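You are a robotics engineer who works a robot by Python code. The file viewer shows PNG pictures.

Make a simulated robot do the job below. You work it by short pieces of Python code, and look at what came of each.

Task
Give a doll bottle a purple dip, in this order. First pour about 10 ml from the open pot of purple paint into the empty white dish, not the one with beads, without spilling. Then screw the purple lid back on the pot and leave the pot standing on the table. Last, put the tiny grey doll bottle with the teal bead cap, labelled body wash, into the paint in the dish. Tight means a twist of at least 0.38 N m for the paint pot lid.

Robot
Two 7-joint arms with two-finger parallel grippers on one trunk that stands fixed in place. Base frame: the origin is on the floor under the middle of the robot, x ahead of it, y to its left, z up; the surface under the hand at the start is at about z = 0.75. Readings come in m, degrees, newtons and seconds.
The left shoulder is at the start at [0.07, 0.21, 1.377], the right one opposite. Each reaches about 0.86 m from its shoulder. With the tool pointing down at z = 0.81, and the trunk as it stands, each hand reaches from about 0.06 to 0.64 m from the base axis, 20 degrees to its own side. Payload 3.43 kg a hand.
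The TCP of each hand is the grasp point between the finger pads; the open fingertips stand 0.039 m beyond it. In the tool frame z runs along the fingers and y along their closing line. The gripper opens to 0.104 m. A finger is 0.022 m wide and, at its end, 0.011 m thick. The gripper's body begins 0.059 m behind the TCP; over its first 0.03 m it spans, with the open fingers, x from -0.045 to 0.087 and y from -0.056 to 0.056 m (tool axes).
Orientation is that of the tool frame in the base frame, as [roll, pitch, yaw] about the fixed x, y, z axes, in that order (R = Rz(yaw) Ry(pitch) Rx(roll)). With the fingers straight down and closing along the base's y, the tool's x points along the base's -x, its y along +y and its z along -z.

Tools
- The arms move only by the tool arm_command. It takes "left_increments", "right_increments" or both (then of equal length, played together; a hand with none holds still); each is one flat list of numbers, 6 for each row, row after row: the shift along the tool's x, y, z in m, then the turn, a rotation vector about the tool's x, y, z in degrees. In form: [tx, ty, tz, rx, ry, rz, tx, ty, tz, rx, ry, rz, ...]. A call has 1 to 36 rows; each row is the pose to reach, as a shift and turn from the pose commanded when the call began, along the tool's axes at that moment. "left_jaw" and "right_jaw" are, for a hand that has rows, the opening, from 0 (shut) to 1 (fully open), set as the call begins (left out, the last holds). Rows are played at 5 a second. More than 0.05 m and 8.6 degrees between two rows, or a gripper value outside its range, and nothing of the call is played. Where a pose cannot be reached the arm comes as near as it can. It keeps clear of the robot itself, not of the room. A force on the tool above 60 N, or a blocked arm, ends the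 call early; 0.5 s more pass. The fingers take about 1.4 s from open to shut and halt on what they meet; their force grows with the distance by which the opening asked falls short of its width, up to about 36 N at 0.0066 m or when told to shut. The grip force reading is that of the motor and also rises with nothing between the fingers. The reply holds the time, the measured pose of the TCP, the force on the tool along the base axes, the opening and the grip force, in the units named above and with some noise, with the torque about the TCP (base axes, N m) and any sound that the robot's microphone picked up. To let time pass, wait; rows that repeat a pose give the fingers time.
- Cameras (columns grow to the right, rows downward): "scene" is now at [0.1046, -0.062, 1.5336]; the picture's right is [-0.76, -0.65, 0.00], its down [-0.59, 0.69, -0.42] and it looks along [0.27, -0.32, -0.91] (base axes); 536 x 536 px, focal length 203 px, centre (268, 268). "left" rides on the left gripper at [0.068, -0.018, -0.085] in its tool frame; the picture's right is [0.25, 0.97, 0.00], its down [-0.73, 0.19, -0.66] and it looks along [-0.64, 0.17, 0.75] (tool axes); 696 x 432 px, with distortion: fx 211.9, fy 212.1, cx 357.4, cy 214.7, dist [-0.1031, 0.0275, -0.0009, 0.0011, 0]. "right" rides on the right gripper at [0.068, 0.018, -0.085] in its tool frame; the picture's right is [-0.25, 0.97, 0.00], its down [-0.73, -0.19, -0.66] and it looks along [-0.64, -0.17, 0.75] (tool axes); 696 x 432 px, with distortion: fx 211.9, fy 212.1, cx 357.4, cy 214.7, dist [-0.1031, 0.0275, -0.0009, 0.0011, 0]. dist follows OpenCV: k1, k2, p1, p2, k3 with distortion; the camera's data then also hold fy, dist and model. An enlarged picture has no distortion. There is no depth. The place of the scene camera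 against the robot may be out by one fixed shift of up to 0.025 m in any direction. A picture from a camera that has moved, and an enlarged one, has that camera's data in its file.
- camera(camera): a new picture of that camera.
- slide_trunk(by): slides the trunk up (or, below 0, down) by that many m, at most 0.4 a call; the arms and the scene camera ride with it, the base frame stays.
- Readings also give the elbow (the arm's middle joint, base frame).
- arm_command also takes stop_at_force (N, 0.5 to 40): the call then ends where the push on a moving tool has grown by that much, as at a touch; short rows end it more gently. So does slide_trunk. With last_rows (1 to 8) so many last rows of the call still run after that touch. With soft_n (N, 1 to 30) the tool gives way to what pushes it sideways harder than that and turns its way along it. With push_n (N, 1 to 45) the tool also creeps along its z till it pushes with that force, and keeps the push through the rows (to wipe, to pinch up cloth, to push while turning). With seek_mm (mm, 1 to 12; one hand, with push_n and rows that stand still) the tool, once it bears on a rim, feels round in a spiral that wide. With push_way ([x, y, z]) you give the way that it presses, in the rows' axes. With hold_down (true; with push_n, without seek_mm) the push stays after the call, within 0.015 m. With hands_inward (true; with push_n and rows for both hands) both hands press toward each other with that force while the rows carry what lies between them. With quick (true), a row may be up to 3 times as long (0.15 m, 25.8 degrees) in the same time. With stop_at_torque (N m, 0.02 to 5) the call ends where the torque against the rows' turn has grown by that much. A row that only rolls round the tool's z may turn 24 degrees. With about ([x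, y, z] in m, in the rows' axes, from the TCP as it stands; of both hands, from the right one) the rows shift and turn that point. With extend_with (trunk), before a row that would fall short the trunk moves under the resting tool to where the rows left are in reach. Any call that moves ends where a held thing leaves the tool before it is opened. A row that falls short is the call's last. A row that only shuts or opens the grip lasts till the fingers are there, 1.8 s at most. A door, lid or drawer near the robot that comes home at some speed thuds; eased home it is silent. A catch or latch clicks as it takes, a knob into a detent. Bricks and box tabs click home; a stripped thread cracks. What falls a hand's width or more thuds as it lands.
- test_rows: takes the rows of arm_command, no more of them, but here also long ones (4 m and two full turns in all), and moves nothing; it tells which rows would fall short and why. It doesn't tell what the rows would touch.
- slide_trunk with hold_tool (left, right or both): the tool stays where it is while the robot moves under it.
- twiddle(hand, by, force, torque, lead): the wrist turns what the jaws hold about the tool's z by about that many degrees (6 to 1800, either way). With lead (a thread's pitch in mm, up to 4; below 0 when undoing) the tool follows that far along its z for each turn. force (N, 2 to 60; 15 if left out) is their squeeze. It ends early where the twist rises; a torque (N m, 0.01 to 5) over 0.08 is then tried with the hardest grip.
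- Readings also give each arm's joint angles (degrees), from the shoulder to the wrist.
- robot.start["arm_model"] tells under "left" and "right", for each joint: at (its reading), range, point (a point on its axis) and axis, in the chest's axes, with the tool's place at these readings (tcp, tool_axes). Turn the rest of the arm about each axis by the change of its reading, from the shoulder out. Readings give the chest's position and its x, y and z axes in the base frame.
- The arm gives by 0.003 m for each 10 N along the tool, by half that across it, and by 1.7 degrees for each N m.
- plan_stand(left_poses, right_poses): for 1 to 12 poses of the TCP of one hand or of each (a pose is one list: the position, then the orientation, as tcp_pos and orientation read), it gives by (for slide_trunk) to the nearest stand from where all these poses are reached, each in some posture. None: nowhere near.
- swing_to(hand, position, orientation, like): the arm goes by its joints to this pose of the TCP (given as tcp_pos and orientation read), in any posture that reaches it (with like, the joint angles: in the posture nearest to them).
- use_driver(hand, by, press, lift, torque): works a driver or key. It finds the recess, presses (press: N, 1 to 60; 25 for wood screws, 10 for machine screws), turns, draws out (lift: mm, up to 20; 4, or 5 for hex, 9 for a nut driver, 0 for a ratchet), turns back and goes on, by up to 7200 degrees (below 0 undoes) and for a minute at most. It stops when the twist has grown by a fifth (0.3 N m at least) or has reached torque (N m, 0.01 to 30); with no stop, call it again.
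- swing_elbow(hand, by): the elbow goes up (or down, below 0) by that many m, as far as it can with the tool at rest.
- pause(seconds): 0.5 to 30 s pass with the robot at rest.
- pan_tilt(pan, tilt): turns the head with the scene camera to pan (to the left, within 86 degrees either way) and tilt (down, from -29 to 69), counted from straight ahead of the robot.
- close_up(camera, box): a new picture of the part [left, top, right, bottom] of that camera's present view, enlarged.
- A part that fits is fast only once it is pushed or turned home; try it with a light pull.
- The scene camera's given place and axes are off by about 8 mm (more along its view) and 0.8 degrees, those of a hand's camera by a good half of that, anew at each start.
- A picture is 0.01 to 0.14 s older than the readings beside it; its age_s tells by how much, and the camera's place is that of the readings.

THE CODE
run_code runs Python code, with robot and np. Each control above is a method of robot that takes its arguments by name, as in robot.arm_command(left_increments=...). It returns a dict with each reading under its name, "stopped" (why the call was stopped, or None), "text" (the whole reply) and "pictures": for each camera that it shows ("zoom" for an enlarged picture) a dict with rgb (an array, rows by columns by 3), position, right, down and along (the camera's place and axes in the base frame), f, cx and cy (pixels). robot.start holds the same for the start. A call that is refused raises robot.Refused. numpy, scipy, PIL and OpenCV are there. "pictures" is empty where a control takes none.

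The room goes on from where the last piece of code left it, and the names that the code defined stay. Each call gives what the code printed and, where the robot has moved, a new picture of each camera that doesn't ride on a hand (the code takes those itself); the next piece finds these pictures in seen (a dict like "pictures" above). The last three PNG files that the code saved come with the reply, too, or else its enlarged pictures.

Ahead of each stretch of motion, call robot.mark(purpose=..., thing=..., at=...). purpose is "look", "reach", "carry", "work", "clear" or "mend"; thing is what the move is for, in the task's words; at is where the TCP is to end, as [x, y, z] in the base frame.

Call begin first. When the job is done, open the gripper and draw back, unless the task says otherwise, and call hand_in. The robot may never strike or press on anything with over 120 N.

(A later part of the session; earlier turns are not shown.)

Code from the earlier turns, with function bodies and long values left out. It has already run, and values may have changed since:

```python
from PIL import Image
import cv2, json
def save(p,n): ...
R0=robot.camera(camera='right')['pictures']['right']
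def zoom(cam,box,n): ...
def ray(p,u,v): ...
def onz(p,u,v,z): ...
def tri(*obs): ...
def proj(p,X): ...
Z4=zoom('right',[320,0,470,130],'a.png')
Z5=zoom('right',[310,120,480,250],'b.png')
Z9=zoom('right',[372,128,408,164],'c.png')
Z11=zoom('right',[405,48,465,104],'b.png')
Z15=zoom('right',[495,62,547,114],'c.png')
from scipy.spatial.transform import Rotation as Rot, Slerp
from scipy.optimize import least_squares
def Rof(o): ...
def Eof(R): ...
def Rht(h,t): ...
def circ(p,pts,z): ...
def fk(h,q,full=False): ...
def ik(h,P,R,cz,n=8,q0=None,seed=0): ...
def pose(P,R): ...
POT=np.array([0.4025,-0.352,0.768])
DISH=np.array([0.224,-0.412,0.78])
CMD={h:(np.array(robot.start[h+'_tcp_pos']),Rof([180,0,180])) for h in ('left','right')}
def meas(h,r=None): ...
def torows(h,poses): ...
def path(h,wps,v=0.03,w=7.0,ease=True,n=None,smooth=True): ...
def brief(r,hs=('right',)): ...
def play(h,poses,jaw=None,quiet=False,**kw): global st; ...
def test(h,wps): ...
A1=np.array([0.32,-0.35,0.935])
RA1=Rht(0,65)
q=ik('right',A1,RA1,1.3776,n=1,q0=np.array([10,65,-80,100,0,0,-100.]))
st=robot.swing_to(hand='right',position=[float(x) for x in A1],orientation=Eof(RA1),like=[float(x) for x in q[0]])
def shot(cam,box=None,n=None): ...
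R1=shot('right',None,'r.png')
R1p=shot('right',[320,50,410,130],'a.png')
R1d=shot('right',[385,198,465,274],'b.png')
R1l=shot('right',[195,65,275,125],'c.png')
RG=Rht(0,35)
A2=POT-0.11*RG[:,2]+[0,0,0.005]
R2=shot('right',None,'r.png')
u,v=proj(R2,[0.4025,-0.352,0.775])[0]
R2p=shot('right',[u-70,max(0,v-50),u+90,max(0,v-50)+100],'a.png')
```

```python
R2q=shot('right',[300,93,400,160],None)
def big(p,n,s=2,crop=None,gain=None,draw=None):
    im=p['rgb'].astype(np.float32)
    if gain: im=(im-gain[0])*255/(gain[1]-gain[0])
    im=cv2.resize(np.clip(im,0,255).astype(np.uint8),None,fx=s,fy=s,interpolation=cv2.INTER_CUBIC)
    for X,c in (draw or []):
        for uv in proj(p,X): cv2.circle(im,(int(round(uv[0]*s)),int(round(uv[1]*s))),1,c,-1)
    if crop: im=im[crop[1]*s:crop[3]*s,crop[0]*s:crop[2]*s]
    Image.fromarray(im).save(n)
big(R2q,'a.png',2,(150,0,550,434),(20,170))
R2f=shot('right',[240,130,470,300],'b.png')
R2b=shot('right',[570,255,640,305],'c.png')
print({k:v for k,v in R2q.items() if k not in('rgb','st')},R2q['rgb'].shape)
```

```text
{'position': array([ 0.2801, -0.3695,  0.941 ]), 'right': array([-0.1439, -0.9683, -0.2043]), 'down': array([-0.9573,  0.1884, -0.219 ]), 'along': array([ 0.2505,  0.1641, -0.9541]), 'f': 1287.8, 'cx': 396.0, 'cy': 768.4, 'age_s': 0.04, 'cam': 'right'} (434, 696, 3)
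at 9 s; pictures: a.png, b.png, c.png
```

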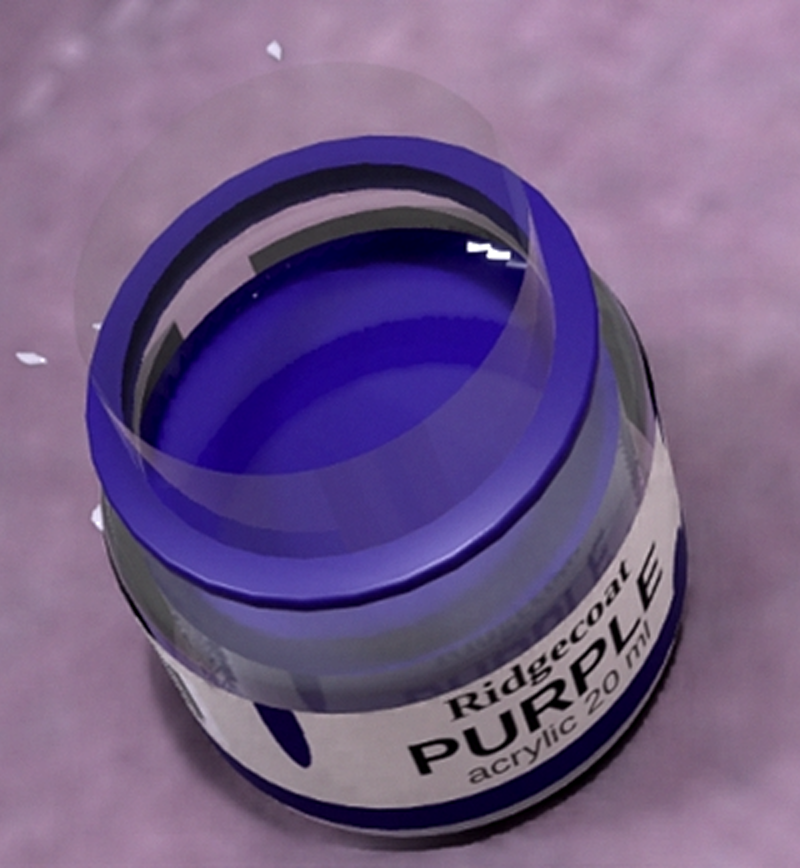

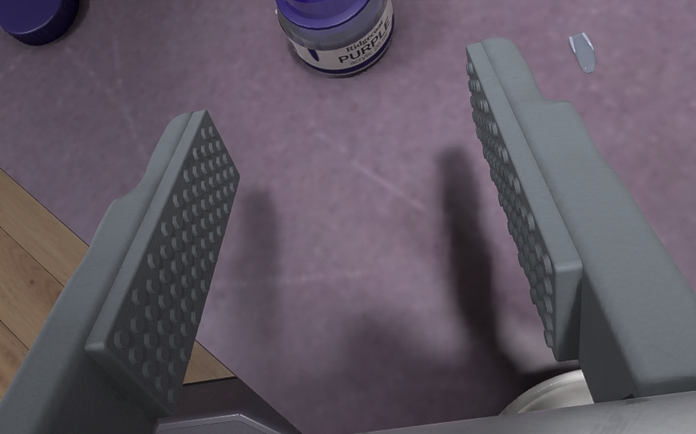

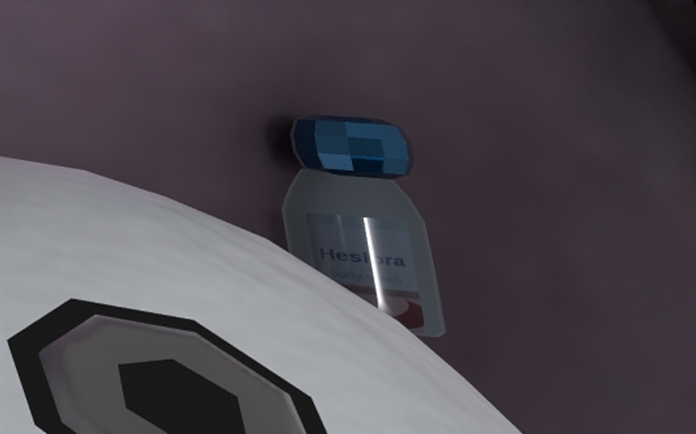

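```python
st0={k:v for k,v in robot.start.items() if k!='pictures'}
for p in (R0,Z4,Z5,Z9,Z11,Z15): p['cam']='right';p['st']=st0
for nm,p,pts in (('R2p',R2p,[(236,78),(78,121),(61,123),(155,181),(177,235),(8,163),(22,161),(425,69),(457,67)]),('R1p',R1p,[(192,34),(150,168),(119,181),(156,254),(12,88),(406,34),(441,34)]),('Z4',Z4,[(499,322),(514,316),(507,281),(550,357),(559,355),(591,332),(584,333),(467,376),(366,373),(379,374)])):
    for uv in pts: print(nm,uv,onz(p,*uv,0.75)[:2])
def totool(p):
    P,R=meas(p['cam'],p['st']);q=dict(p)
    q['position']=R.T@(p['position']-P)
    for k in ('right','down','along'): q[k]=R.T@p[k]
    return q
for p in (R0,R1p,R2p,R2f): t=totool(p);print(t['position'],t['right'],t['along'])
def onpl(p,u,v,ax,val):
    o,d=ray(p,u,v);return o+d*(val-o[ax])/d[ax]
t=totool(R2f)
for uv in [(205,110),(240,177),(103,351),(172,417)]: print(onpl(t,*uv,1,-0.03125))
for uv in [(466,46),(556,270),(556,360)]: print(onpl(t,*uv,1,0.03125),onpl(t,*uv,0,0.011))
t=totool(R0)
for uv in [(271,174),(285,197),(222,260),(249,284)]: print(onpl(t,*uv,1,-0.052))
```

```text
R2p (236, 78) [ 0.4723 -0.3373]
R2p (78, 121) [ 0.4736 -0.2904]
R2p (61, 123) [ 0.4746 -0.2852]
R2p (155, 181) [ 0.447  -0.3109]
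R2p (177, 235) [ 0.4286 -0.3152]
R2p (8, 163) [ 0.4665 -0.2681]
R2p (22, 161) [ 0.4658 -0.2725]
R2p (425, 69) [ 0.4578 -0.3871]
R2p (457, 67) [ 0.4557 -0.3951]
R1p (192, 34) [ 0.4735 -0.3385]
R1p (150, 168) [ 0.4492 -0.3206]
R1p (119, 181) [ 0.4486 -0.3122]
R1p (156, 254) [ 0.4305 -0.3168]
R1p (12, 88) [ 0.4752 -0.2918]
R1p (406, 34) [ 0.4593 -0.388 ]
R1p (441, 34) [ 0.457  -0.3959]
Z4 (499, 322) [ 0.4421 -0.3244]
Z4 (514, 316) [ 0.4412 -0.3165]
Z4 (507, 281) [ 0.4233 -0.3208]
Z4 (550, 357) [ 0.4677 -0.2958]
Z4 (559, 355) [ 0.4679 -0.2909]
Z4 (591, 332) [ 0.4602 -0.2747]
Z4 (584, 333) [ 0.4597 -0.2785]
Z4 (467, 376) [ 0.466  -0.3417]
Z4 (366, 373) [ 0.4495 -0.3982]
Z4 (379, 374) [ 0.4519 -0.391 ]
[ 0.0673  0.0179 -0.0868] [-0.2534  0.9673  0.0008] [-0.6362 -0.1672  0.7531]
[ 0.0689  0.0178 -0.0851] [-0.2539  0.9673 -0.0015] [-0.635  -0.1654  0.7546]
[ 0.0679  0.0182 -0.0856] [-0.2547  0.967  -0.003 ] [-0.6384 -0.1658  0.7516]
[ 0.0679  0.0182 -0.0856] [-0.2547  0.967  -0.003 ] [-0.6384 -0.1658  0.7516]
[ 0.0175 -0.0312  0.022 ]
[-0.0031 -0.0312  0.0224]
[ 0.0173 -0.0312 -0.044 ]
[-0.0024 -0.0312 -0.0437]
[0.0115 0.0312 0.0346] [0.011  0.0314 0.0356]
[ 0.0119  0.0312 -0.0387] [ 0.011   0.0315 -0.038 ]
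[-0.0108  0.0312 -0.0382] [ 0.011   0.0276 -0.0514]
[ 0.0165 -0.052   0.0287]
[-0.0026 -0.052   0.0294]
[ 0.0161 -0.052  -0.0376]
[-0.0027 -0.052  -0.0373]
at 9 s; pictures: none, as the robot has not moved
```

```python
CAL={'right':np.zeros(6),'left':np.zeros(6)}
def corr(p,c=None):
    c=CAL[p['cam']] if c is None else c
    M=np.c_[p['right'],p['down'],p['along']];q=dict(p)
    q['position']=p['position']+M@c[:3];M2=M@Rot.from_rotvec(c[3:]).as_matrix()
    q['right'],q['down'],q['along']=M2.T
    return q
FE=[[(R2p,236,78),(R1p,192,34),(Z4,467,376)],[(R2p,78,121),(R1p,12,88),(Z4,550,357)],[(R2p,155,181),(R1p,119,181),(Z11,452,351)],[(R1p,150,168),(Z11,416,364)],[(R2p,22,161),(Z11,608,390)],[(R2p,8,163),(Z11,627,387)],[(R1p,156,254),(Z11,436,271)],
[(R1l,136,362),(R2,192,153),(R0,562,73)]]
PADS=[(totool(R2f),205,110,1,-1,1,0.0625),(totool(R2f),240,177,-1,-1,1,0.0625),(totool(R2f),103,351,1,-1,-1,0.0625),(totool(R2f),172,417,-1,-1,-1,0.0625),(totool(R2f),466,46,1,1,1,0.0625),(totool(R2f),556,270,1,1,-1,0.0625),(totool(R2f),556,360,-1,1,-1,0.0625),
(totool(R1),271,174,1,-1,1,0.1043),(totool(R1),285,197,-1,-1,1,0.1043),(totool(R1),222,260,1,-1,-1,0.1043),(totool(R1),249,284,-1,-1,-1,0.1043),(totool(R1),435.5,133,1,1,1,0.1043),(totool(R1),494,207,1,1,-1,0.1043),(totool(R1),485,247,-1,1,-1,0.1043)]
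def rres(p,u,v,X):
    o,d=ray(p,u,v);w=X-o;return w-d*(w@d)
def bres(x):
    c=x[:6];zt=x[6];hx,dy,z1,z0=x[7:11];out=[c[:3]/0.005,c[3:]/0.009,[(hx-0.0108)/0.0005,dy/0.0007,(z1-0.0385)/0.001,(z0+0.038)/0.005]]
    for f in FE:
        X=np.mean([onz(corr(p,c),u,v,zt) for p,u,v in f],0)
        for p,u,v in f: out.append(rres(corr(p,c),u,v,X)/0.0008)
    for p,u,v,sx,sy,sz,w in PADS: out.append(rres(corr(p,c),u,v,np.array([sx*hx,sy*(w/2+dy),z1 if sz>0 else z0]))/0.0006)
    return np.concatenate(out)
f=least_squares(bres,np.r_[np.zeros(6),0.75,0.011,0,0.039,-0.038],x_scale=0.001);print(f.x,np.sqrt(np.mean(f.fun**2)),np.abs(f.fun).max());print(np.sqrt(np.diag(np.linalg.inv(f.jac.T@f.jac))))
CAL['right']=f.x[:6]
def circm(obs,x0,fix={}):
    free=[i for i in range(4) if i not in fix]
    def full(y):
        x=np.array(x0,float);x[free]=y
        for k,v in fix.items(): x[k]=v
        return x
    def res(y):
        x=full(y);return [np.linalg.norm(onz(p,u,v,x[2])[:2]-x[:2])-x[3] for p,pts in obs for u,v in pts]
    f=least_squares(res,np.array(x0,float)[free],x_scale=0.001);return full(f.x),round(float(np.abs(f.fun).max()),5)
cq=lambda pts:[(150+u/2,v/2) for u,v in pts]
ring=circm([(corr(Z11),[(365,125),(430,160),(445,210),(420,285),(370,332),(320,341),(275,310),(262,260),(285,180),(325,138)]),(corr(R1p),[(265,168),(320,195),(345,260),(325,325),(260,359),(200,335),(177,270),(200,200)]),(corr(R2q),cq([(380,135),(520,175),(598,310),(560,450),(420,575),(270,607),(140,555),(86,420),(150,245),(260,160)]))],[0.4,-0.35,0.79,0.018]);print('ring',ring)
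lid=circm([(corr(Z15),[(385,128),(430,145),(443,185),(420,250),(360,312),(290,336),(252,315),(244,280),(270,205),(325,148)]),(corr(R1l),[(355,114),(410,135),(450,195),(455,260),(425,310),(380,321),(320,292),(283,215),(300,140)])],[0.457,-0.207,0.762,0.018]);print('lid',lid)
cx,cy=ring[0][:2]
for nm,pts in (('mouth',[(340,62),(230,82),(130,165),(76,290),(100,390),(160,455),(255,477),(380,455),(480,375),(525,270),(485,125)]),('label top',[(165,650),(230,695),(340,714),(450,690),(550,620),(620,530),(655,430)]),('label bottom',[(240,790),(300,820),(380,832),(500,805),(600,730),(665,640),(686,560)]),('base',[(300,830),(380,848),(500,820),(600,750),(670,650)]),('level',[(145,440),(180,345),(255,275),(340,238),(420,228),(500,240)]),('ringin',[(380,163),(490,190),(555,320),(500,460),(400,535),(280,557),(170,510),(120,390),(180,255),(280,180)])):
    print(nm,circm([(corr(R2q),cq(pts))],[cx,cy,0.78,0.018],{0:cx,1:cy}))
dpts=[(350,44),(450,68),(520,145),(535,215),(505,300),(420,368),(330,387),(240,365),(175,305),(152,225),(180,135),(255,68)]
for z in (0.77,0.775,0.78,0.785): print('dish',circm([(corr(R1d),dpts)],[0.22,-0.41,z,0.04],{2:z}))
print('dish floor',circm([(corr(R1d),[(325,101),(360,107),(390,123),(335,277),(270,265),(232,170),(280,113),(400,245)])],[0.22,-0.41,z,0.02],{2:0.754}))
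```

```text
[ 0.0026 -0.0006  0.0081  0.0018  0.0037 -0.0019  0.7483  0.0103  0.0003
  0.0381 -0.031 ] 2.1266910337323885 6.120885744423412
[0.0004 0.0007 0.0013 0.0024 0.0023 0.0026 0.0011 0.0002 0.0004 0.0009
 0.0011]
ring (array([ 0.409 , -0.347 ,  0.7796,  0.0188]), 0.001)
lid (array([ 0.459 , -0.2077,  0.7608,  0.0183]), 0.00054)
mouth (array([ 0.409 , -0.347 ,  0.7897,  0.0159]), 0.00085)
label top (array([ 0.409 , -0.347 ,  0.7704,  0.0214]), 0.00081)
label bottom (array([ 0.409 , -0.347 ,  0.7542,  0.022 ]), 0.00107)
base (array([ 0.409 , -0.347 ,  0.7525,  0.0223]), 0.00111)
level (array([ 0.409 , -0.347 ,  0.7711,  0.018 ]), 0.00031)
ringin (array([ 0.409 , -0.347 ,  0.7806,  0.0158]), 0.00048)
dish (array([ 0.2238, -0.4047,  0.77  ,  0.0435]), 0.00036)
dish (array([ 0.2261, -0.4041,  0.775 ,  0.0427]), 0.00035)
dish (array([ 0.2284, -0.4034,  0.78  ,  0.0418]), 0.00034)
dish (array([ 0.2306, -0.4028,  0.785 ,  0.041 ]), 0.00034)
dish floor (array([ 0.2255, -0.4045,  0.754 ,  0.0234]), 0.00029)
at 9 s; pictures: none, as the robot has not moved
```

```python
rr=f.fun[10:].reshape(-1,3);i=0
for fe in FE:
    for p,u,v in fe: print('F',u,v,(rr[i]*0.8).round(1));i+=1
for p in PADS: print('P',p[1:],(rr[i]*0.6).round(1));i+=1
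R2g=shot('right',[245,165,325,295],None);big(R2g,'a.png',2)
R2h=shot('right',[390,135,490,285],None);big(R2h,'b.png',2)
```

```text
F 236 78 [ 0.2 -0.3  0.1]
F 192 34 [-0.1  0.5 -0. ]
F 467 376 [-0.1 -0.2 -0.1]
F 78 121 [ 0.3 -0.2  0.2]
F 12 88 [-0.2  0.2 -0. ]
F 550 357 [-0.3 -0.1 -0.1]
F 155 181 [ 0.3 -0.3  0.1]
F 119 181 [-0.3  0.3 -0. ]
F 452 351 [-0.1 -0.  -0. ]
F 150 168 [-0.1  0.2  0. ]
F 416 364 [ 0.1 -0.2 -0. ]
F 22 161 [ 0.2 -0.2  0.1]
F 608 390 [-0.2  0.2  0. ]
F 8 163 [ 0.1 -0.1  0. ]
F 627 387 [-0.1  0.1 -0. ]
F 156 254 [-0.1  0.3  0. ]
F 436 271 [ 0.1 -0.3 -0.1]
F 136 362 [ 0.3 -0.1  0.1]
F 192 153 [-0.5 -0.1 -0.6]
F 562 73 [0.6 0.5 0.6]
P (205, 110, 1, -1, 1, 0.0625) [1.9 1.5 1.6]
P (240, 177, -1, -1, 1, 0.0625) [2.8 0.9 2.3]
P (103, 351, 1, -1, -1, 0.0625) [1.8 1.3 3.6]
P (172, 417, -1, -1, -1, 0.0625) [1.7 0.7 3.7]
P (466, 46, 1, 1, 1, 0.0625) [ 2.1 -1.   1.1]
P (556, 270, 1, 1, -1, 0.0625) [ 2.  -0.9  2.6]
P (556, 360, -1, 1, -1, 0.0625) [ 1.8 -0.7  3.2]
P (271, 174, 1, -1, 1, 0.1043) [-1.6 -1.2 -1.4]
P (285, 197, -1, -1, 1, 0.1043) [-2.5 -1.2 -2.2]
P (222, 260, 1, -1, -1, 0.1043) [-1.2 -1.1 -2.8]
P (249, 284, -1, -1, -1, 0.1043) [-1.9 -0.6 -3.5]
P (435.5, 133, 1, 1, 1, 0.1043) [-2.1  0.7 -1.1]
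P (494, 207, 1, 1, -1, 0.1043) [-2.6  1.  -3.2]
P (485, 247, -1, 1, -1, 0.1043) [-2.2  0.8 -3.6]
at 9 s; pictures: a.png, b.png
```

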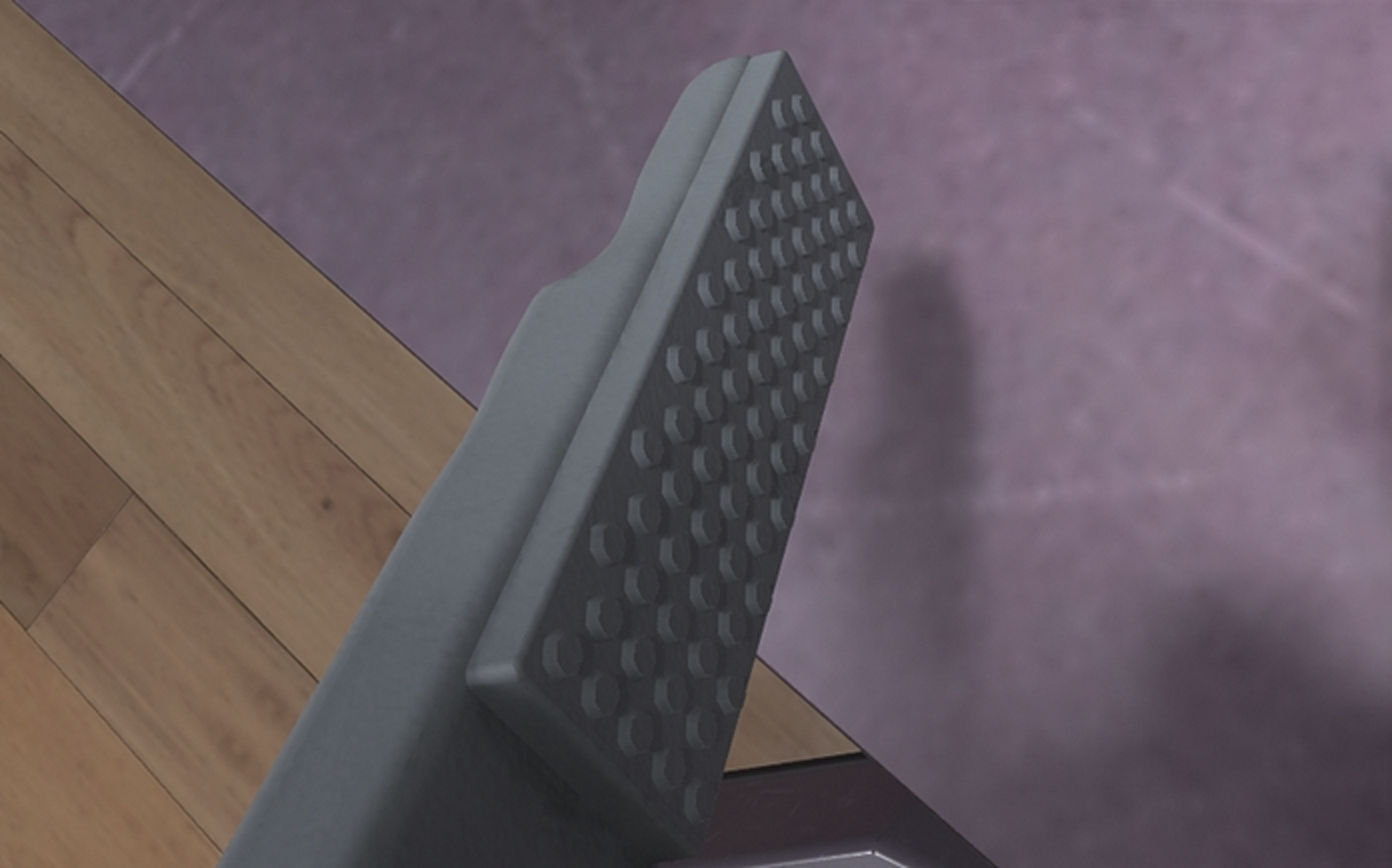

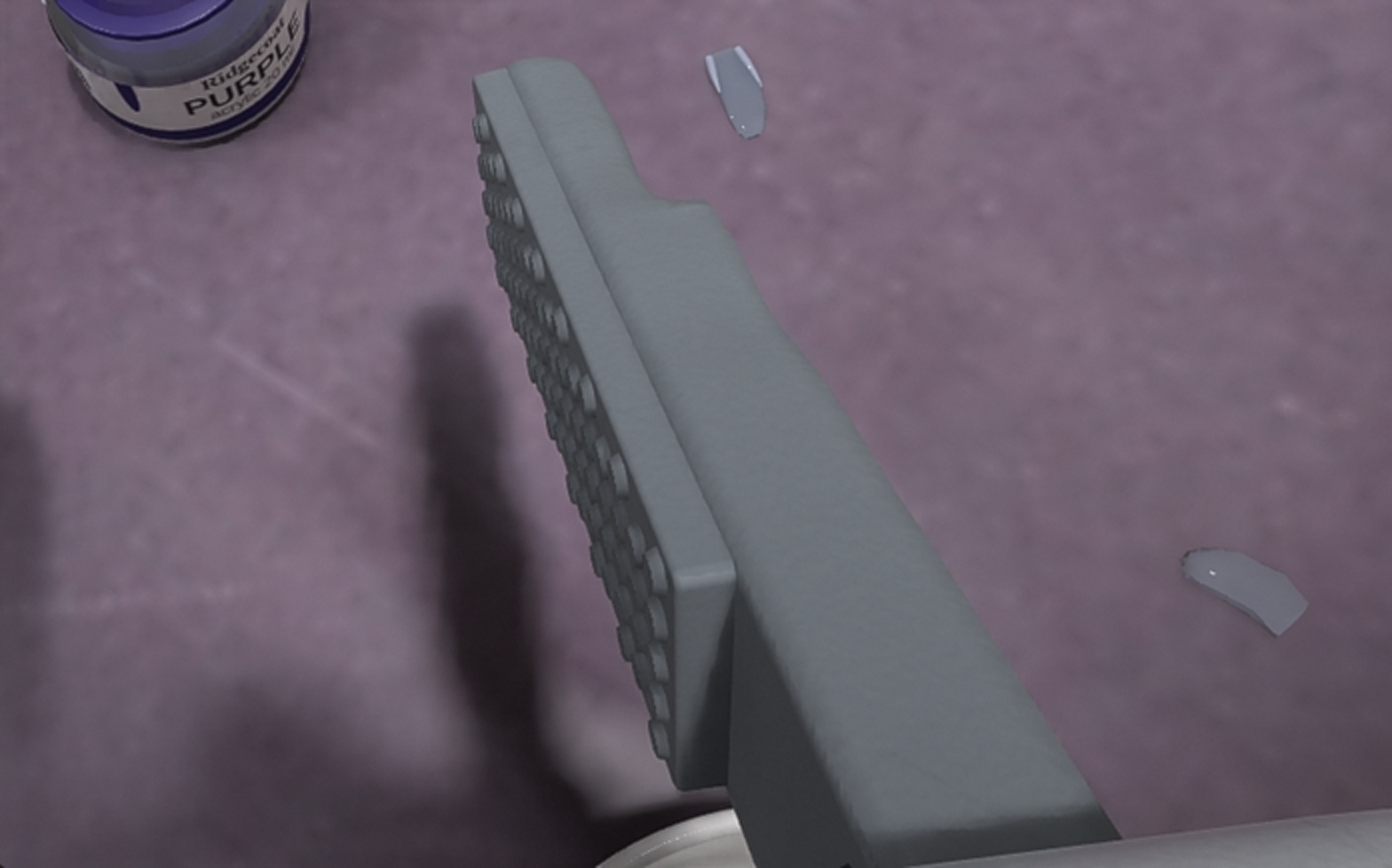

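```python
def bres(x):
    c=x[:6];zt=x[6];hx,dy,z1,z0,dz=x[7:12];out=[c[:3]/0.005,c[3:]/0.009,[(hx-0.0108)/0.0005,dy/0.0007,(z1-0.0385)/0.001,(z0+0.035)/0.01]]
    for f in FE:
        X=np.mean([onz(corr(p,c),u,v,zt) for p,u,v in f],0)
        for p,u,v in f: out.append(rres(corr(p,c),u,v,X)/0.0008)
    for p,u,v,sx,sy,sz,w in PADS: out.append(rres(corr(p,c),u,v,np.array([sx*hx,sy*(w/2+dy),(z1 if sz>0 else z0)+(dz if w<0.1 else 0)]))/0.0005)
    return np.concatenate(out)
# fixed nominal mount for tool-frame work
def totool(p):
    q=dict(p);s=1 if p['cam']=='right' else -1
    al=np.array([-0.6365,-0.166*s,0.7532]);al/=np.linalg.norm(al);ri=np.array([-0.2535*s,0.9673,0.]);ri-=al*(ri@al);ri/=np.linalg.norm(ri)
    q['position']=np.array([0.068,0.018*s,-0.0853]);q['along']=al;q['right']=ri;q['down']=np.cross(al,ri);return q
PADS=[(totool(p[0]),)+p[1:] for p in PADS]
f=least_squares(bres,np.r_[np.zeros(6),0.75,0.011,0,0.039,-0.038,0],x_scale=0.001);print(f.x,np.sqrt(np.mean(f.fun**2)),np.abs(f.fun).max());print(np.sqrt(np.diag(np.linalg.inv(f.jac.T@f.jac))))
CAL['right']=f.x[:6]
ring=circm([(corr(Z11),[(365,125),(430,160),(445,210),(420,285),(370,332),(320,341),(275,310),(262,260),(285,180),(325,138)]),(corr(R1p),[(265,168),(320,195),(345,260),(325,325),(260,359),(200,335),(177,270),(200,200)]),(corr(R2q),cq([(380,135),(520,175),(598,310),(560,450),(420,575),(270,607),(140,555),(86,420),(150,245),(260,160)]))],[0.4,-0.35,0.79,0.018]);print('ring',ring)
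lid=circm([(corr(Z15),[(385,128),(430,145),(443,185),(420,250),(360,312),(290,336),(252,315),(244,280),(270,205),(325,148)]),(corr(R1l),[(355,114),(410,135),(450,195),(455,260),(425,310),(380,321),(320,292),(283,215),(300,140)])],[0.457,-0.207,0.762,0.018]);print('lid',lid)
cx,cy=ring[0][:2];dr=[]
def ringpts(c,z,r,n=90):
    a=np.linspace(0,2*np.pi,n,endpoint=False);return np.c_[c[0]+r*np.cos(a),c[1]+r*np.sin(a),np.full(n,z)]
POTC=(('mouth',[(340,62),(230,82),(130,165),(76,290),(100,390),(160,455),(255,477),(380,455),(480,375),(525,270),(485,125)]),('label top',[(165,650),(230,695),(340,714),(450,690),(550,620),(620,530),(655,430)]),('label bottom',[(240,790),(300,820),(380,832),(500,805),(600,730),(665,640),(686,560)]),('base',[(300,830),(380,848),(500,820),(600,750),(670,650)]),('level',[(145,440),(180,345),(255,275),(340,238),(420,228),(500,240)]),('ringin',[(380,163),(490,190),(555,320),(500,460),(400,535),(280,557),(170,510),(120,390),(180,255),(280,180)]))
for nm,pts in POTC:
    c=circm([(corr(R2q),cq(pts))],[cx,cy,0.78,0.018],{0:cx,1:cy});print(nm,c);dr.append((ringpts(c[0],c[0][2],c[0][3]),(255,255,0)))
big(corr(R2q),'a.png',2,(150,0,550,434),(20,170),dr)
for z in (0.77,0.775,0.78): print('dish',circm([(corr(R1d),dpts)],[0.22,-0.41,z,0.04],{2:z}))
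print('dish floor',circm([(corr(R1d),[(325,101),(360,107),(390,123),(335,277),(270,265),(232,170),(280,113),(400,245)])],[0.22,-0.41,z,0.02],{2:0.754}))
```

```text
[ 0.0026  0.0011  0.0067  0.0039  0.0029 -0.0011  0.7476  0.0102  0.0002
  0.039  -0.0293 -0.0079] 0.4563258321086341 1.4094688337335792
[0.0003 0.0007 0.0013 0.0022 0.0021 0.0023 0.0011 0.0002 0.0004 0.0009
 0.0011 0.0004]
ring (array([ 0.4091, -0.3465,  0.7788,  0.019 ]), 0.00103)
lid (array([ 0.4597, -0.2059,  0.76  ,  0.0185]), 0.00056)
mouth (array([ 0.4091, -0.3465,  0.7889,  0.0162]), 0.00079)
label top (array([ 0.4091, -0.3465,  0.7693,  0.0217]), 0.00077)
label bottom (array([ 0.4091, -0.3465,  0.7529,  0.0223]), 0.00102)
base (array([ 0.4091, -0.3465,  0.7512,  0.0226]), 0.00106)
level (array([ 0.4091, -0.3465,  0.7703,  0.0182]), 0.00027)
ringin (array([ 0.4091, -0.3465,  0.7797,  0.016 ]), 0.0004)
dish (array([ 0.2224, -0.4046,  0.77  ,  0.0437]), 0.00038)
dish (array([ 0.2247, -0.404 ,  0.775 ,  0.0429]), 0.00037)
dish (array([ 0.2269, -0.4033,  0.78  ,  0.0421]), 0.00036)
dish floor (array([ 0.2241, -0.4043,  0.754 ,  0.0235]), 0.00029)
at 9 s; pictures: a.png
```

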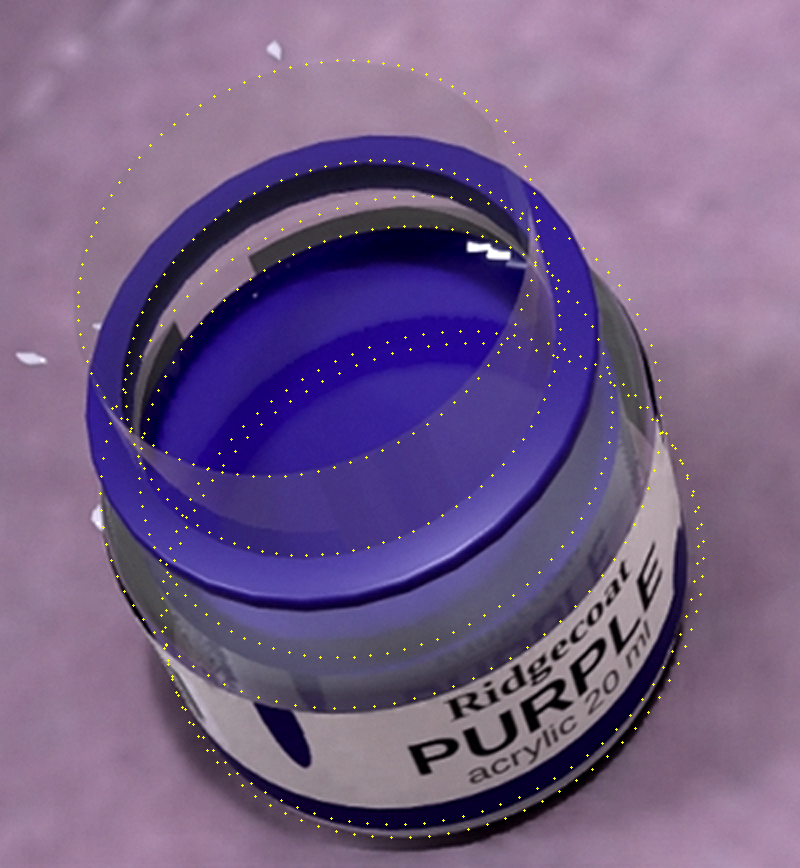

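```python
POT=np.array([0.409,-0.3465,0.7705]);G=POT-0.016*RG[:,2]
robot.mark(purpose='reach',thing='open pot of purple paint',at=[float(x) for x in G])
play('right',path('right',[(G-0.04*RG[:,2],RG),(G,RG)],v=0.016))
R3=shot('right',None,'r.png')
R3p=shot('right',[260,110,450,270],None);big(corr(R3p),'a.png',2,None,(20,190),dr[:1]+dr[4:])
```

```text
t 10.8 stopped: None
right [0.3944, -0.3453, 0.7791] [179.9, -55.0, 0.2] F [-0.3, -0.4, 0.2] T [0.0, 0.01, 0.02] w 0.0625 g 0.0 q [-4.9, 46.1, -58.1, 83.1, 34.3, -14.8, -126.0] elbow [0.0655, -0.445, 1.1081]
chest [0.0034, -0.0035, 1.3765] ["right joints allow a turn about the tool's z of: [360.0, -60.0]"]
at 11 s; pictures: scene, r.png, a.png
```

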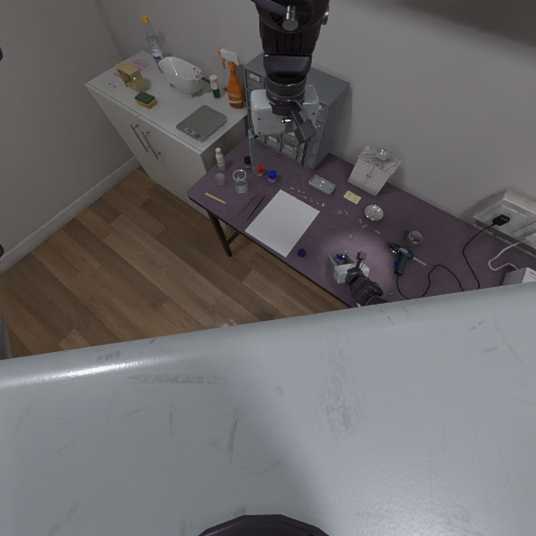

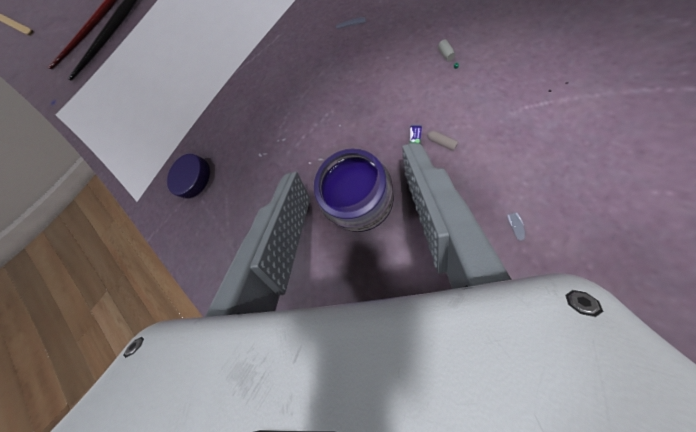

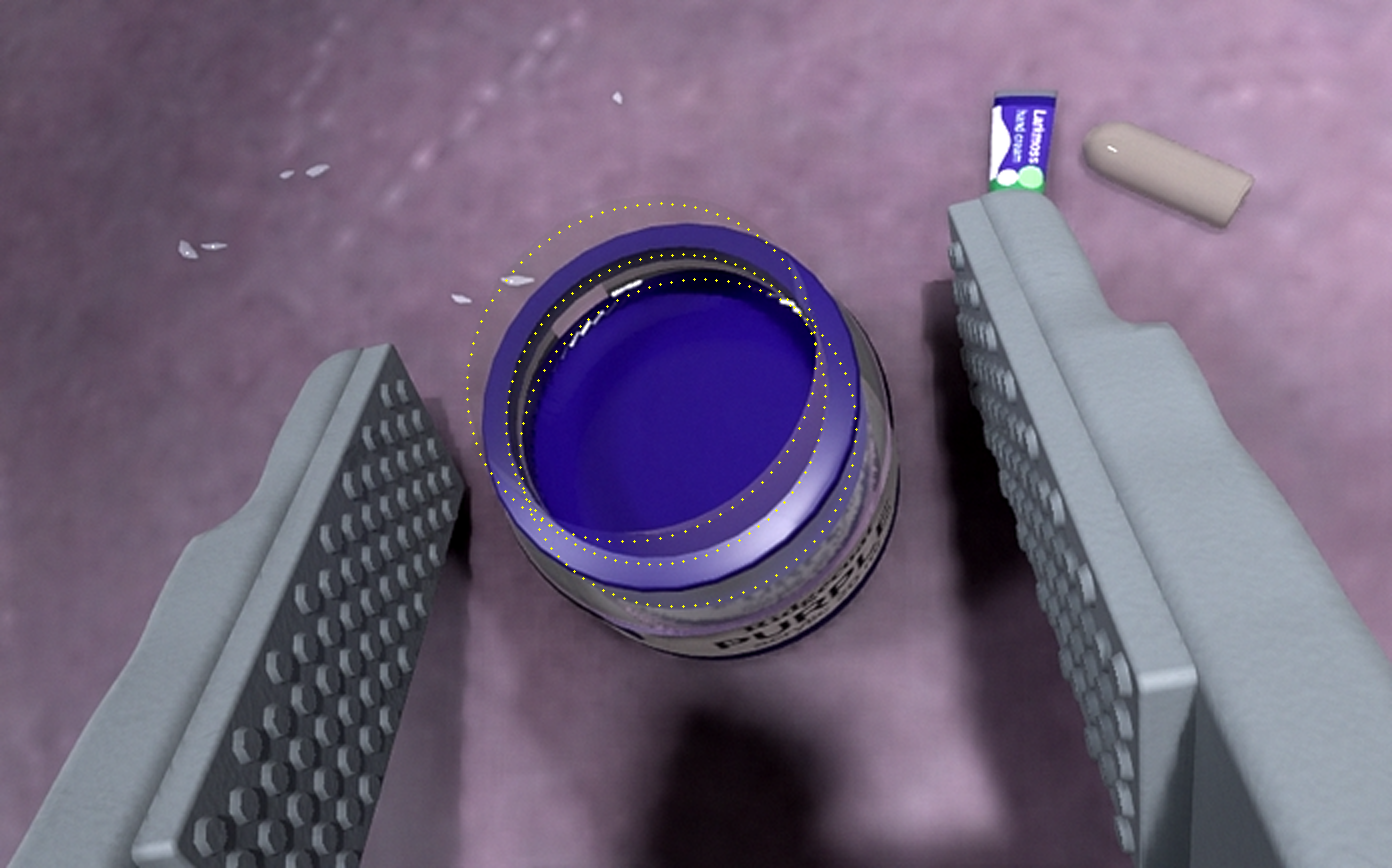

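```python
G=G+[0.0015,-0.0007,0]
play('right',[(G,RG)]*3,jaw=0.35)
R4=shot('right',None,'r.png')
R4p=shot('right',[290,138,420,238],None);big(corr(R4p),'a.png',2,None,(20,170),dr[:1]+dr[4:])
stG=st
```

```text
t 11.5 stopped: None
right [0.3963, -0.3481, 0.7807] [179.9, -54.9, 0.2] F [-0.1, -0.9, -0.5] T [0.01, -0.01, -0.03] w 0.0422 g 16.2 q [-4.8, 46.1, -58.1, 83.0, 34.0, -14.8, -125.8] elbow [0.0643, -0.4489, 1.1113]
chest [0.0034, -0.0036, 1.3765] ["right joints allow a turn about the tool's z of: [360.0, -60.0]"]
at 12 s; pictures: scene, r.png, a.png
```

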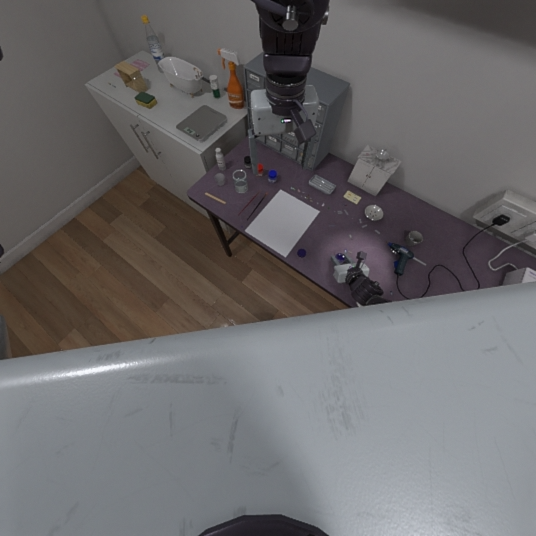

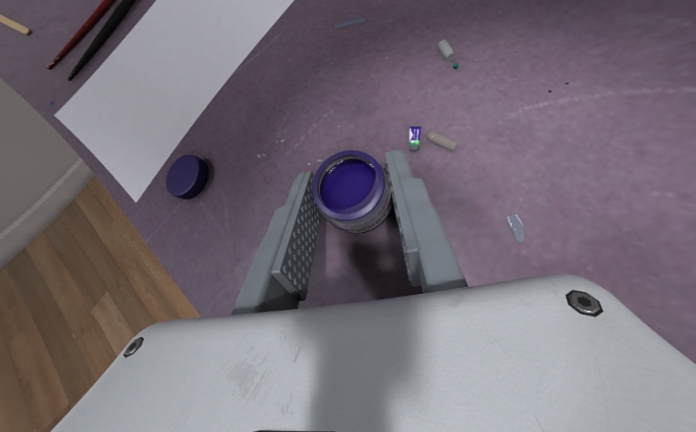

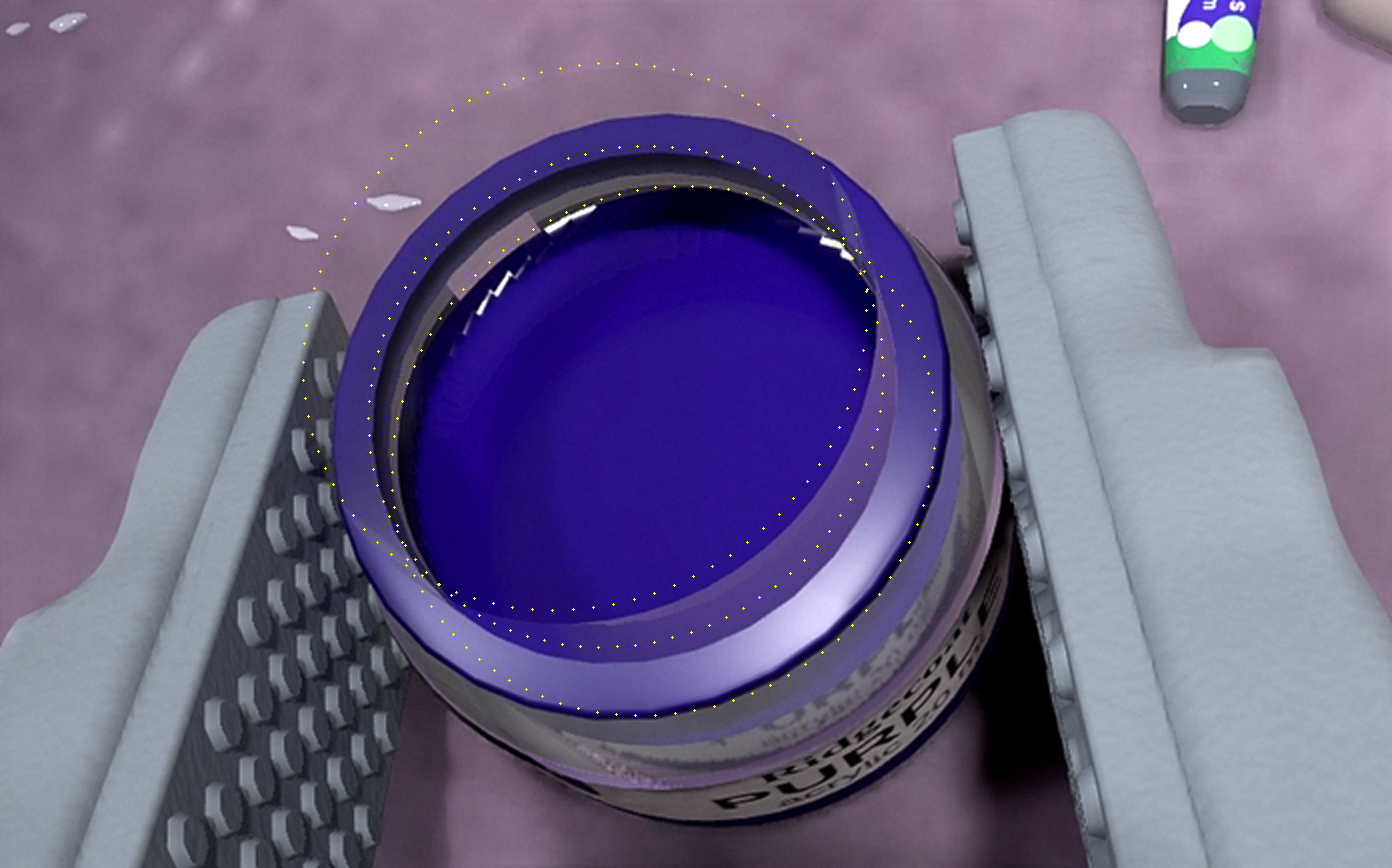

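```python
def retained(tilt,prof):
    zs=np.linspace(prof[0][0],prof[-1][0],400);rs=np.interp(zs,*zip(*prof));H,rl=prof[-1];t=np.radians(tilt)
    x0=rl-(H-zs)/np.tan(t);c=np.clip(x0/rs,-1,1);A=rs**2*(np.arccos(c)-c*np.sqrt(1-c*c));return np.trapezoid(A,zs)/1000
profs={'neck':[(2.5,18.6),(26,18.6),(31,15.5),(40.5,15.5)],'neck14':[(2.5,19),(26,19),(31,14),(40.5,14)],'cyl':[(2.5,18.6),(40.5,18.6)],'short':[(2.5,18.6),(26,18.6),(31,15.5)]}
for k,p in profs.items(): print(k,[(t,round(retained(t,p),1)) for t in range(40,90,5)])
LIP0=np.array([0.409+0.016,-0.3470,0.789]);LIPt=RG.T@(LIP0-G);print(LIPt)
BOTt=RG.T@(np.array([0.409+0.0215,-0.347,0.7485])-G);SHt=RG.T@(np.array([0.409+0.0215,-0.347,0.775])-G)
for t in range(0,90,10):
    R=Rht(0,35+t);print(t,'bottom',R@(BOTt-LIPt),'shoulder',R@(SHt-LIPt),'tip',R@(np.array([-0.011,0,0.029])-LIPt))
```

```text
neck [(40, np.float64(25.8)), (45, np.float64(23.2)), (50, np.float64(20.0)), (55, np.float64(16.8)), (60, np.float64(13.7)), (65, np.float64(10.9)), (70, np.float64(8.4)), (75, np.float64(6.2)), (80, np.float64(4.2)), (85, np.float64(2.5))]
neck14 [(40, np.float64(27.4)), (45, np.float64(24.9)), (50, np.float64(22.0)), (55, np.float64(18.8)), (60, np.float64(15.7)), (65, np.float64(12.9)), (70, np.float64(10.3)), (75, np.float64(7.9)), (80, np.float64(5.8)), (85, np.float64(3.9))]
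cyl [(40, np.float64(24.3)), (45, np.float64(21.1)), (50, np.float64(17.5)), (55, np.float64(14.0)), (60, np.float64(10.9)), (65, np.float64(8.2)), (70, np.float64(5.8)), (75, np.float64(3.8)), (80, np.float64(2.1)), (85, np.float64(0.7))]
short [(40, np.float64(16.6)), (45, np.float64(14.1)), (50, np.float64(11.9)), (55, np.float64(9.9)), (60, np.float64(8.1)), (65, np.float64(6.5)), (70, np.float64(5.2)), (75, np.float64(3.9)), (80, np.float64(2.9)), (85, np.float64(1.9))]
[ 0.0235 -0.0002  0.0173]
0 bottom [ 0.0055  0.     -0.0405] shoulder [ 0.0055  0.     -0.014 ] tip [-0.0102 -0.0002 -0.035 ]
10 bottom [-0.0016  0.     -0.0408] shoulder [ 0.003   0.     -0.0147] tip [-0.0161 -0.0002 -0.0327]
20 bottom [-0.0087  0.     -0.0399] shoulder [ 0.0004  0.     -0.015 ] tip [-0.0215 -0.0002 -0.0294]
30 bottom [-0.0155  0.     -0.0378] shoulder [-0.0022  0.     -0.0149] tip [-0.0263 -0.0002 -0.0252]
40 bottom [-0.0218  0.     -0.0346] shoulder [-0.0048  0.     -0.0143] tip [-0.0303 -0.0002 -0.0203]
50 bottom [-0.0275  0.     -0.0302] shoulder [-0.0072  0.     -0.0132] tip [-0.0333 -0.0002 -0.0147]
60 bottom [-0.0323  0.     -0.025 ] shoulder [-0.0094  0.     -0.0118] tip [-0.0354 -0.0002 -0.0087]
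70 bottom [-0.0362  0.     -0.019 ] shoulder [-0.0113  0.     -0.01  ] tip [-0.0363 -0.0002 -0.0024]
80 bottom [-0.0389  0.     -0.0124] shoulder [-0.0128  0.     -0.0078] tip [-0.0362 -0.0002  0.0039]
at 12 s; pictures: none, as the robot has not moved
```

```python
def pourpose(t,z,x=0.222,y=-0.404):
    R=Rht(0,35+t);return (np.array([x,y,z])-R@LIPt,R)
wps=[(G+[-0.005,0,0.03],RG),(G+[-0.05,-0.012,0.055],RG),pourpose(5,0.843,0.26,-0.395),pourpose(28,0.828)]
robot.mark(purpose='carry',thing='open pot of purple paint',at=[float(x) for x in wps[-1][0]])
play('right',path('right',wps,v=0.018,w=4))
R5=shot('right',None,'r.png')
R5p=shot('right',[265,105,455,245],None);big(R5p,'a.png',2)
S5=shot('scene',[340,265,400,325],'b.png')
```

```text
t 16.0 stopped: None
right [0.1915, -0.4042, 0.8336] [179.9, -26.9, 0.0] F [0.9, -0.5, -1.0] T [-0.05, 0.02, 0.0] w 0.0422 g 21.4 q [-23.6, 74.3, -62.9, 112.6, 28.5, -30.4, -113.0] elbow [0.0322, -0.5444, 1.2578]
chest [0.0032, -0.0036, 1.3768] ["right joints allow a turn about the tool's z of: [290.0, -60.0]"]
at 17 s; pictures: scene, r.png, a.png, b.png
```

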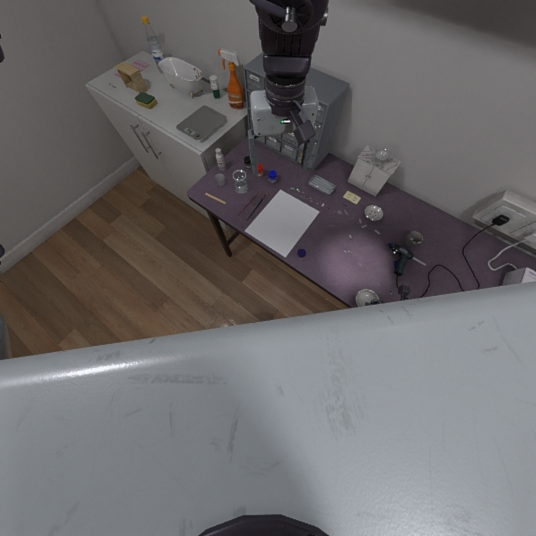

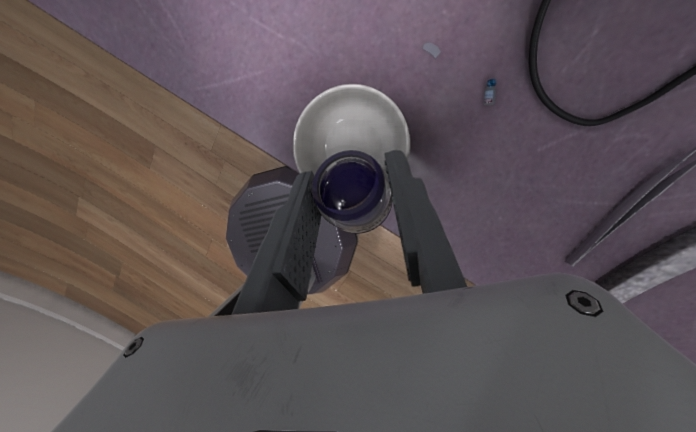

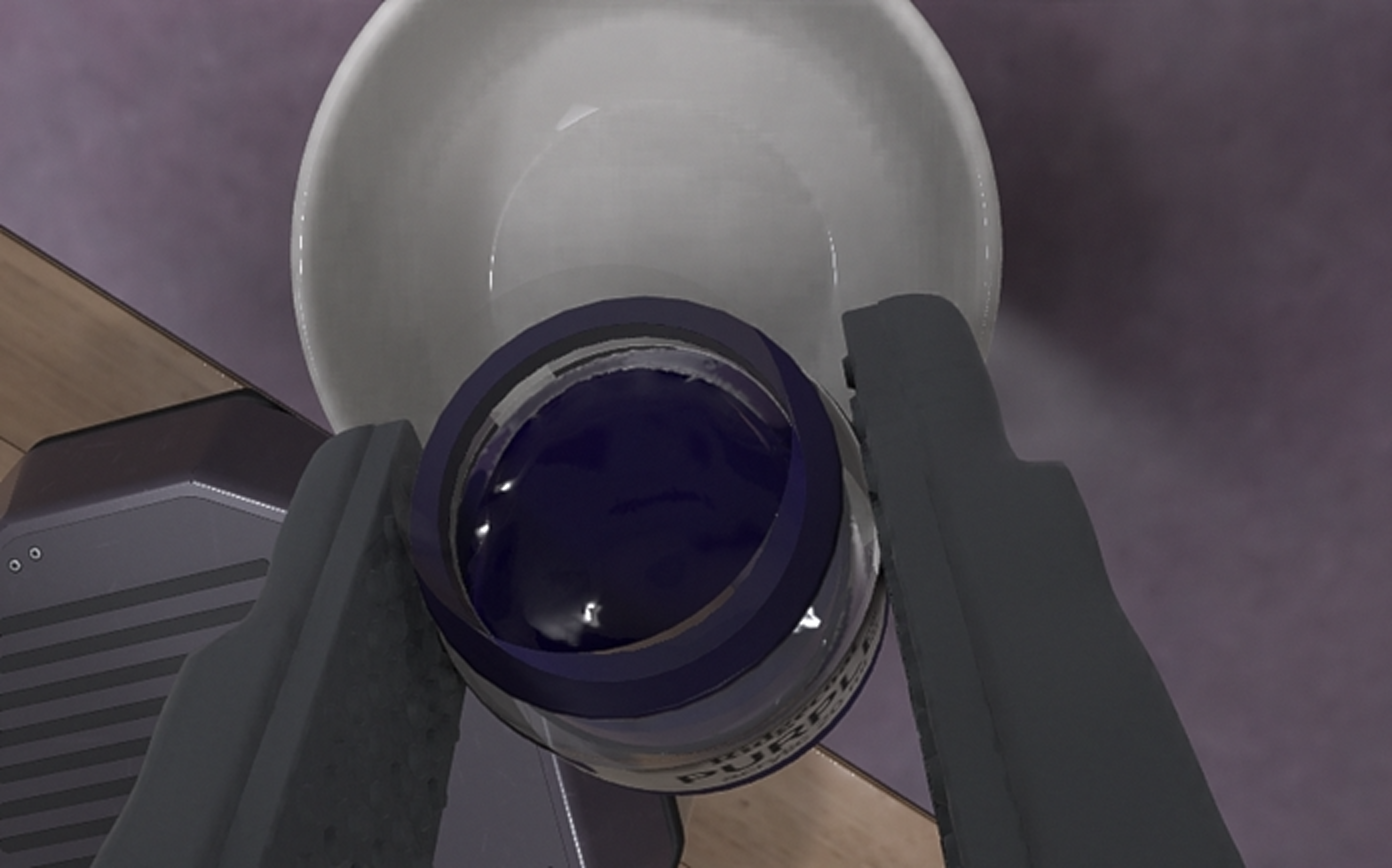

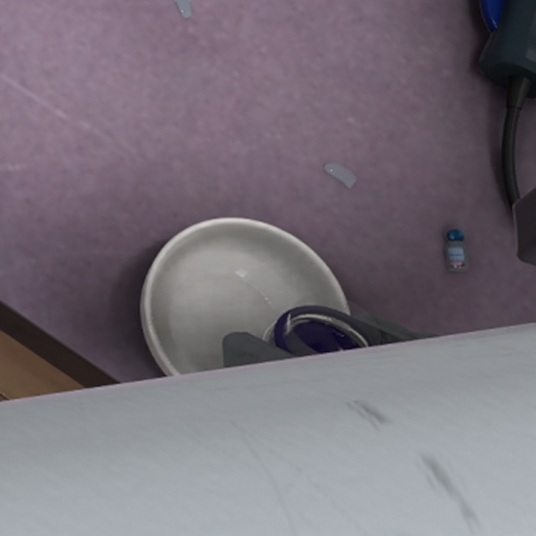

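```python
R5d=shot('right',[275,75,425,185],'a.png');R5b=shot('right',[465,72,515,112],'b.png')
h2=lambda pts:[(u/2,v/2) for u,v in pts]
rim=circm([(corr(R1d),dpts),(corr(R5p),h2([(384,0),(320,120),(291,250),(300,345),(333,432),(912,0),(975,100),(1002,240),(990,355)])),(corr(R5),[(352,84)])],[0.224,-0.404,0.775,0.043]);print(rim)
flo=circm([(corr(R1d),[(325,101),(360,107),(390,123),(335,277),(310,103)]),(corr(R5p),h2([(491,275),(496,225),(525,165),(560,130),(600,110),(680,103),(830,235),(836,280)]))],[0.224,-0.404,0.755,0.023]);print(flo)
big(R5p,'c.png',3,(170,110,470,410),(0,110))
```

```text
(array([ 0.2253, -0.4034,  0.7768,  0.0427]), 0.00088)
(array([ 0.2251, -0.4032,  0.7559,  0.0236]), 0.00056)
at 20 s; pictures: a.png, b.png, c.png
```

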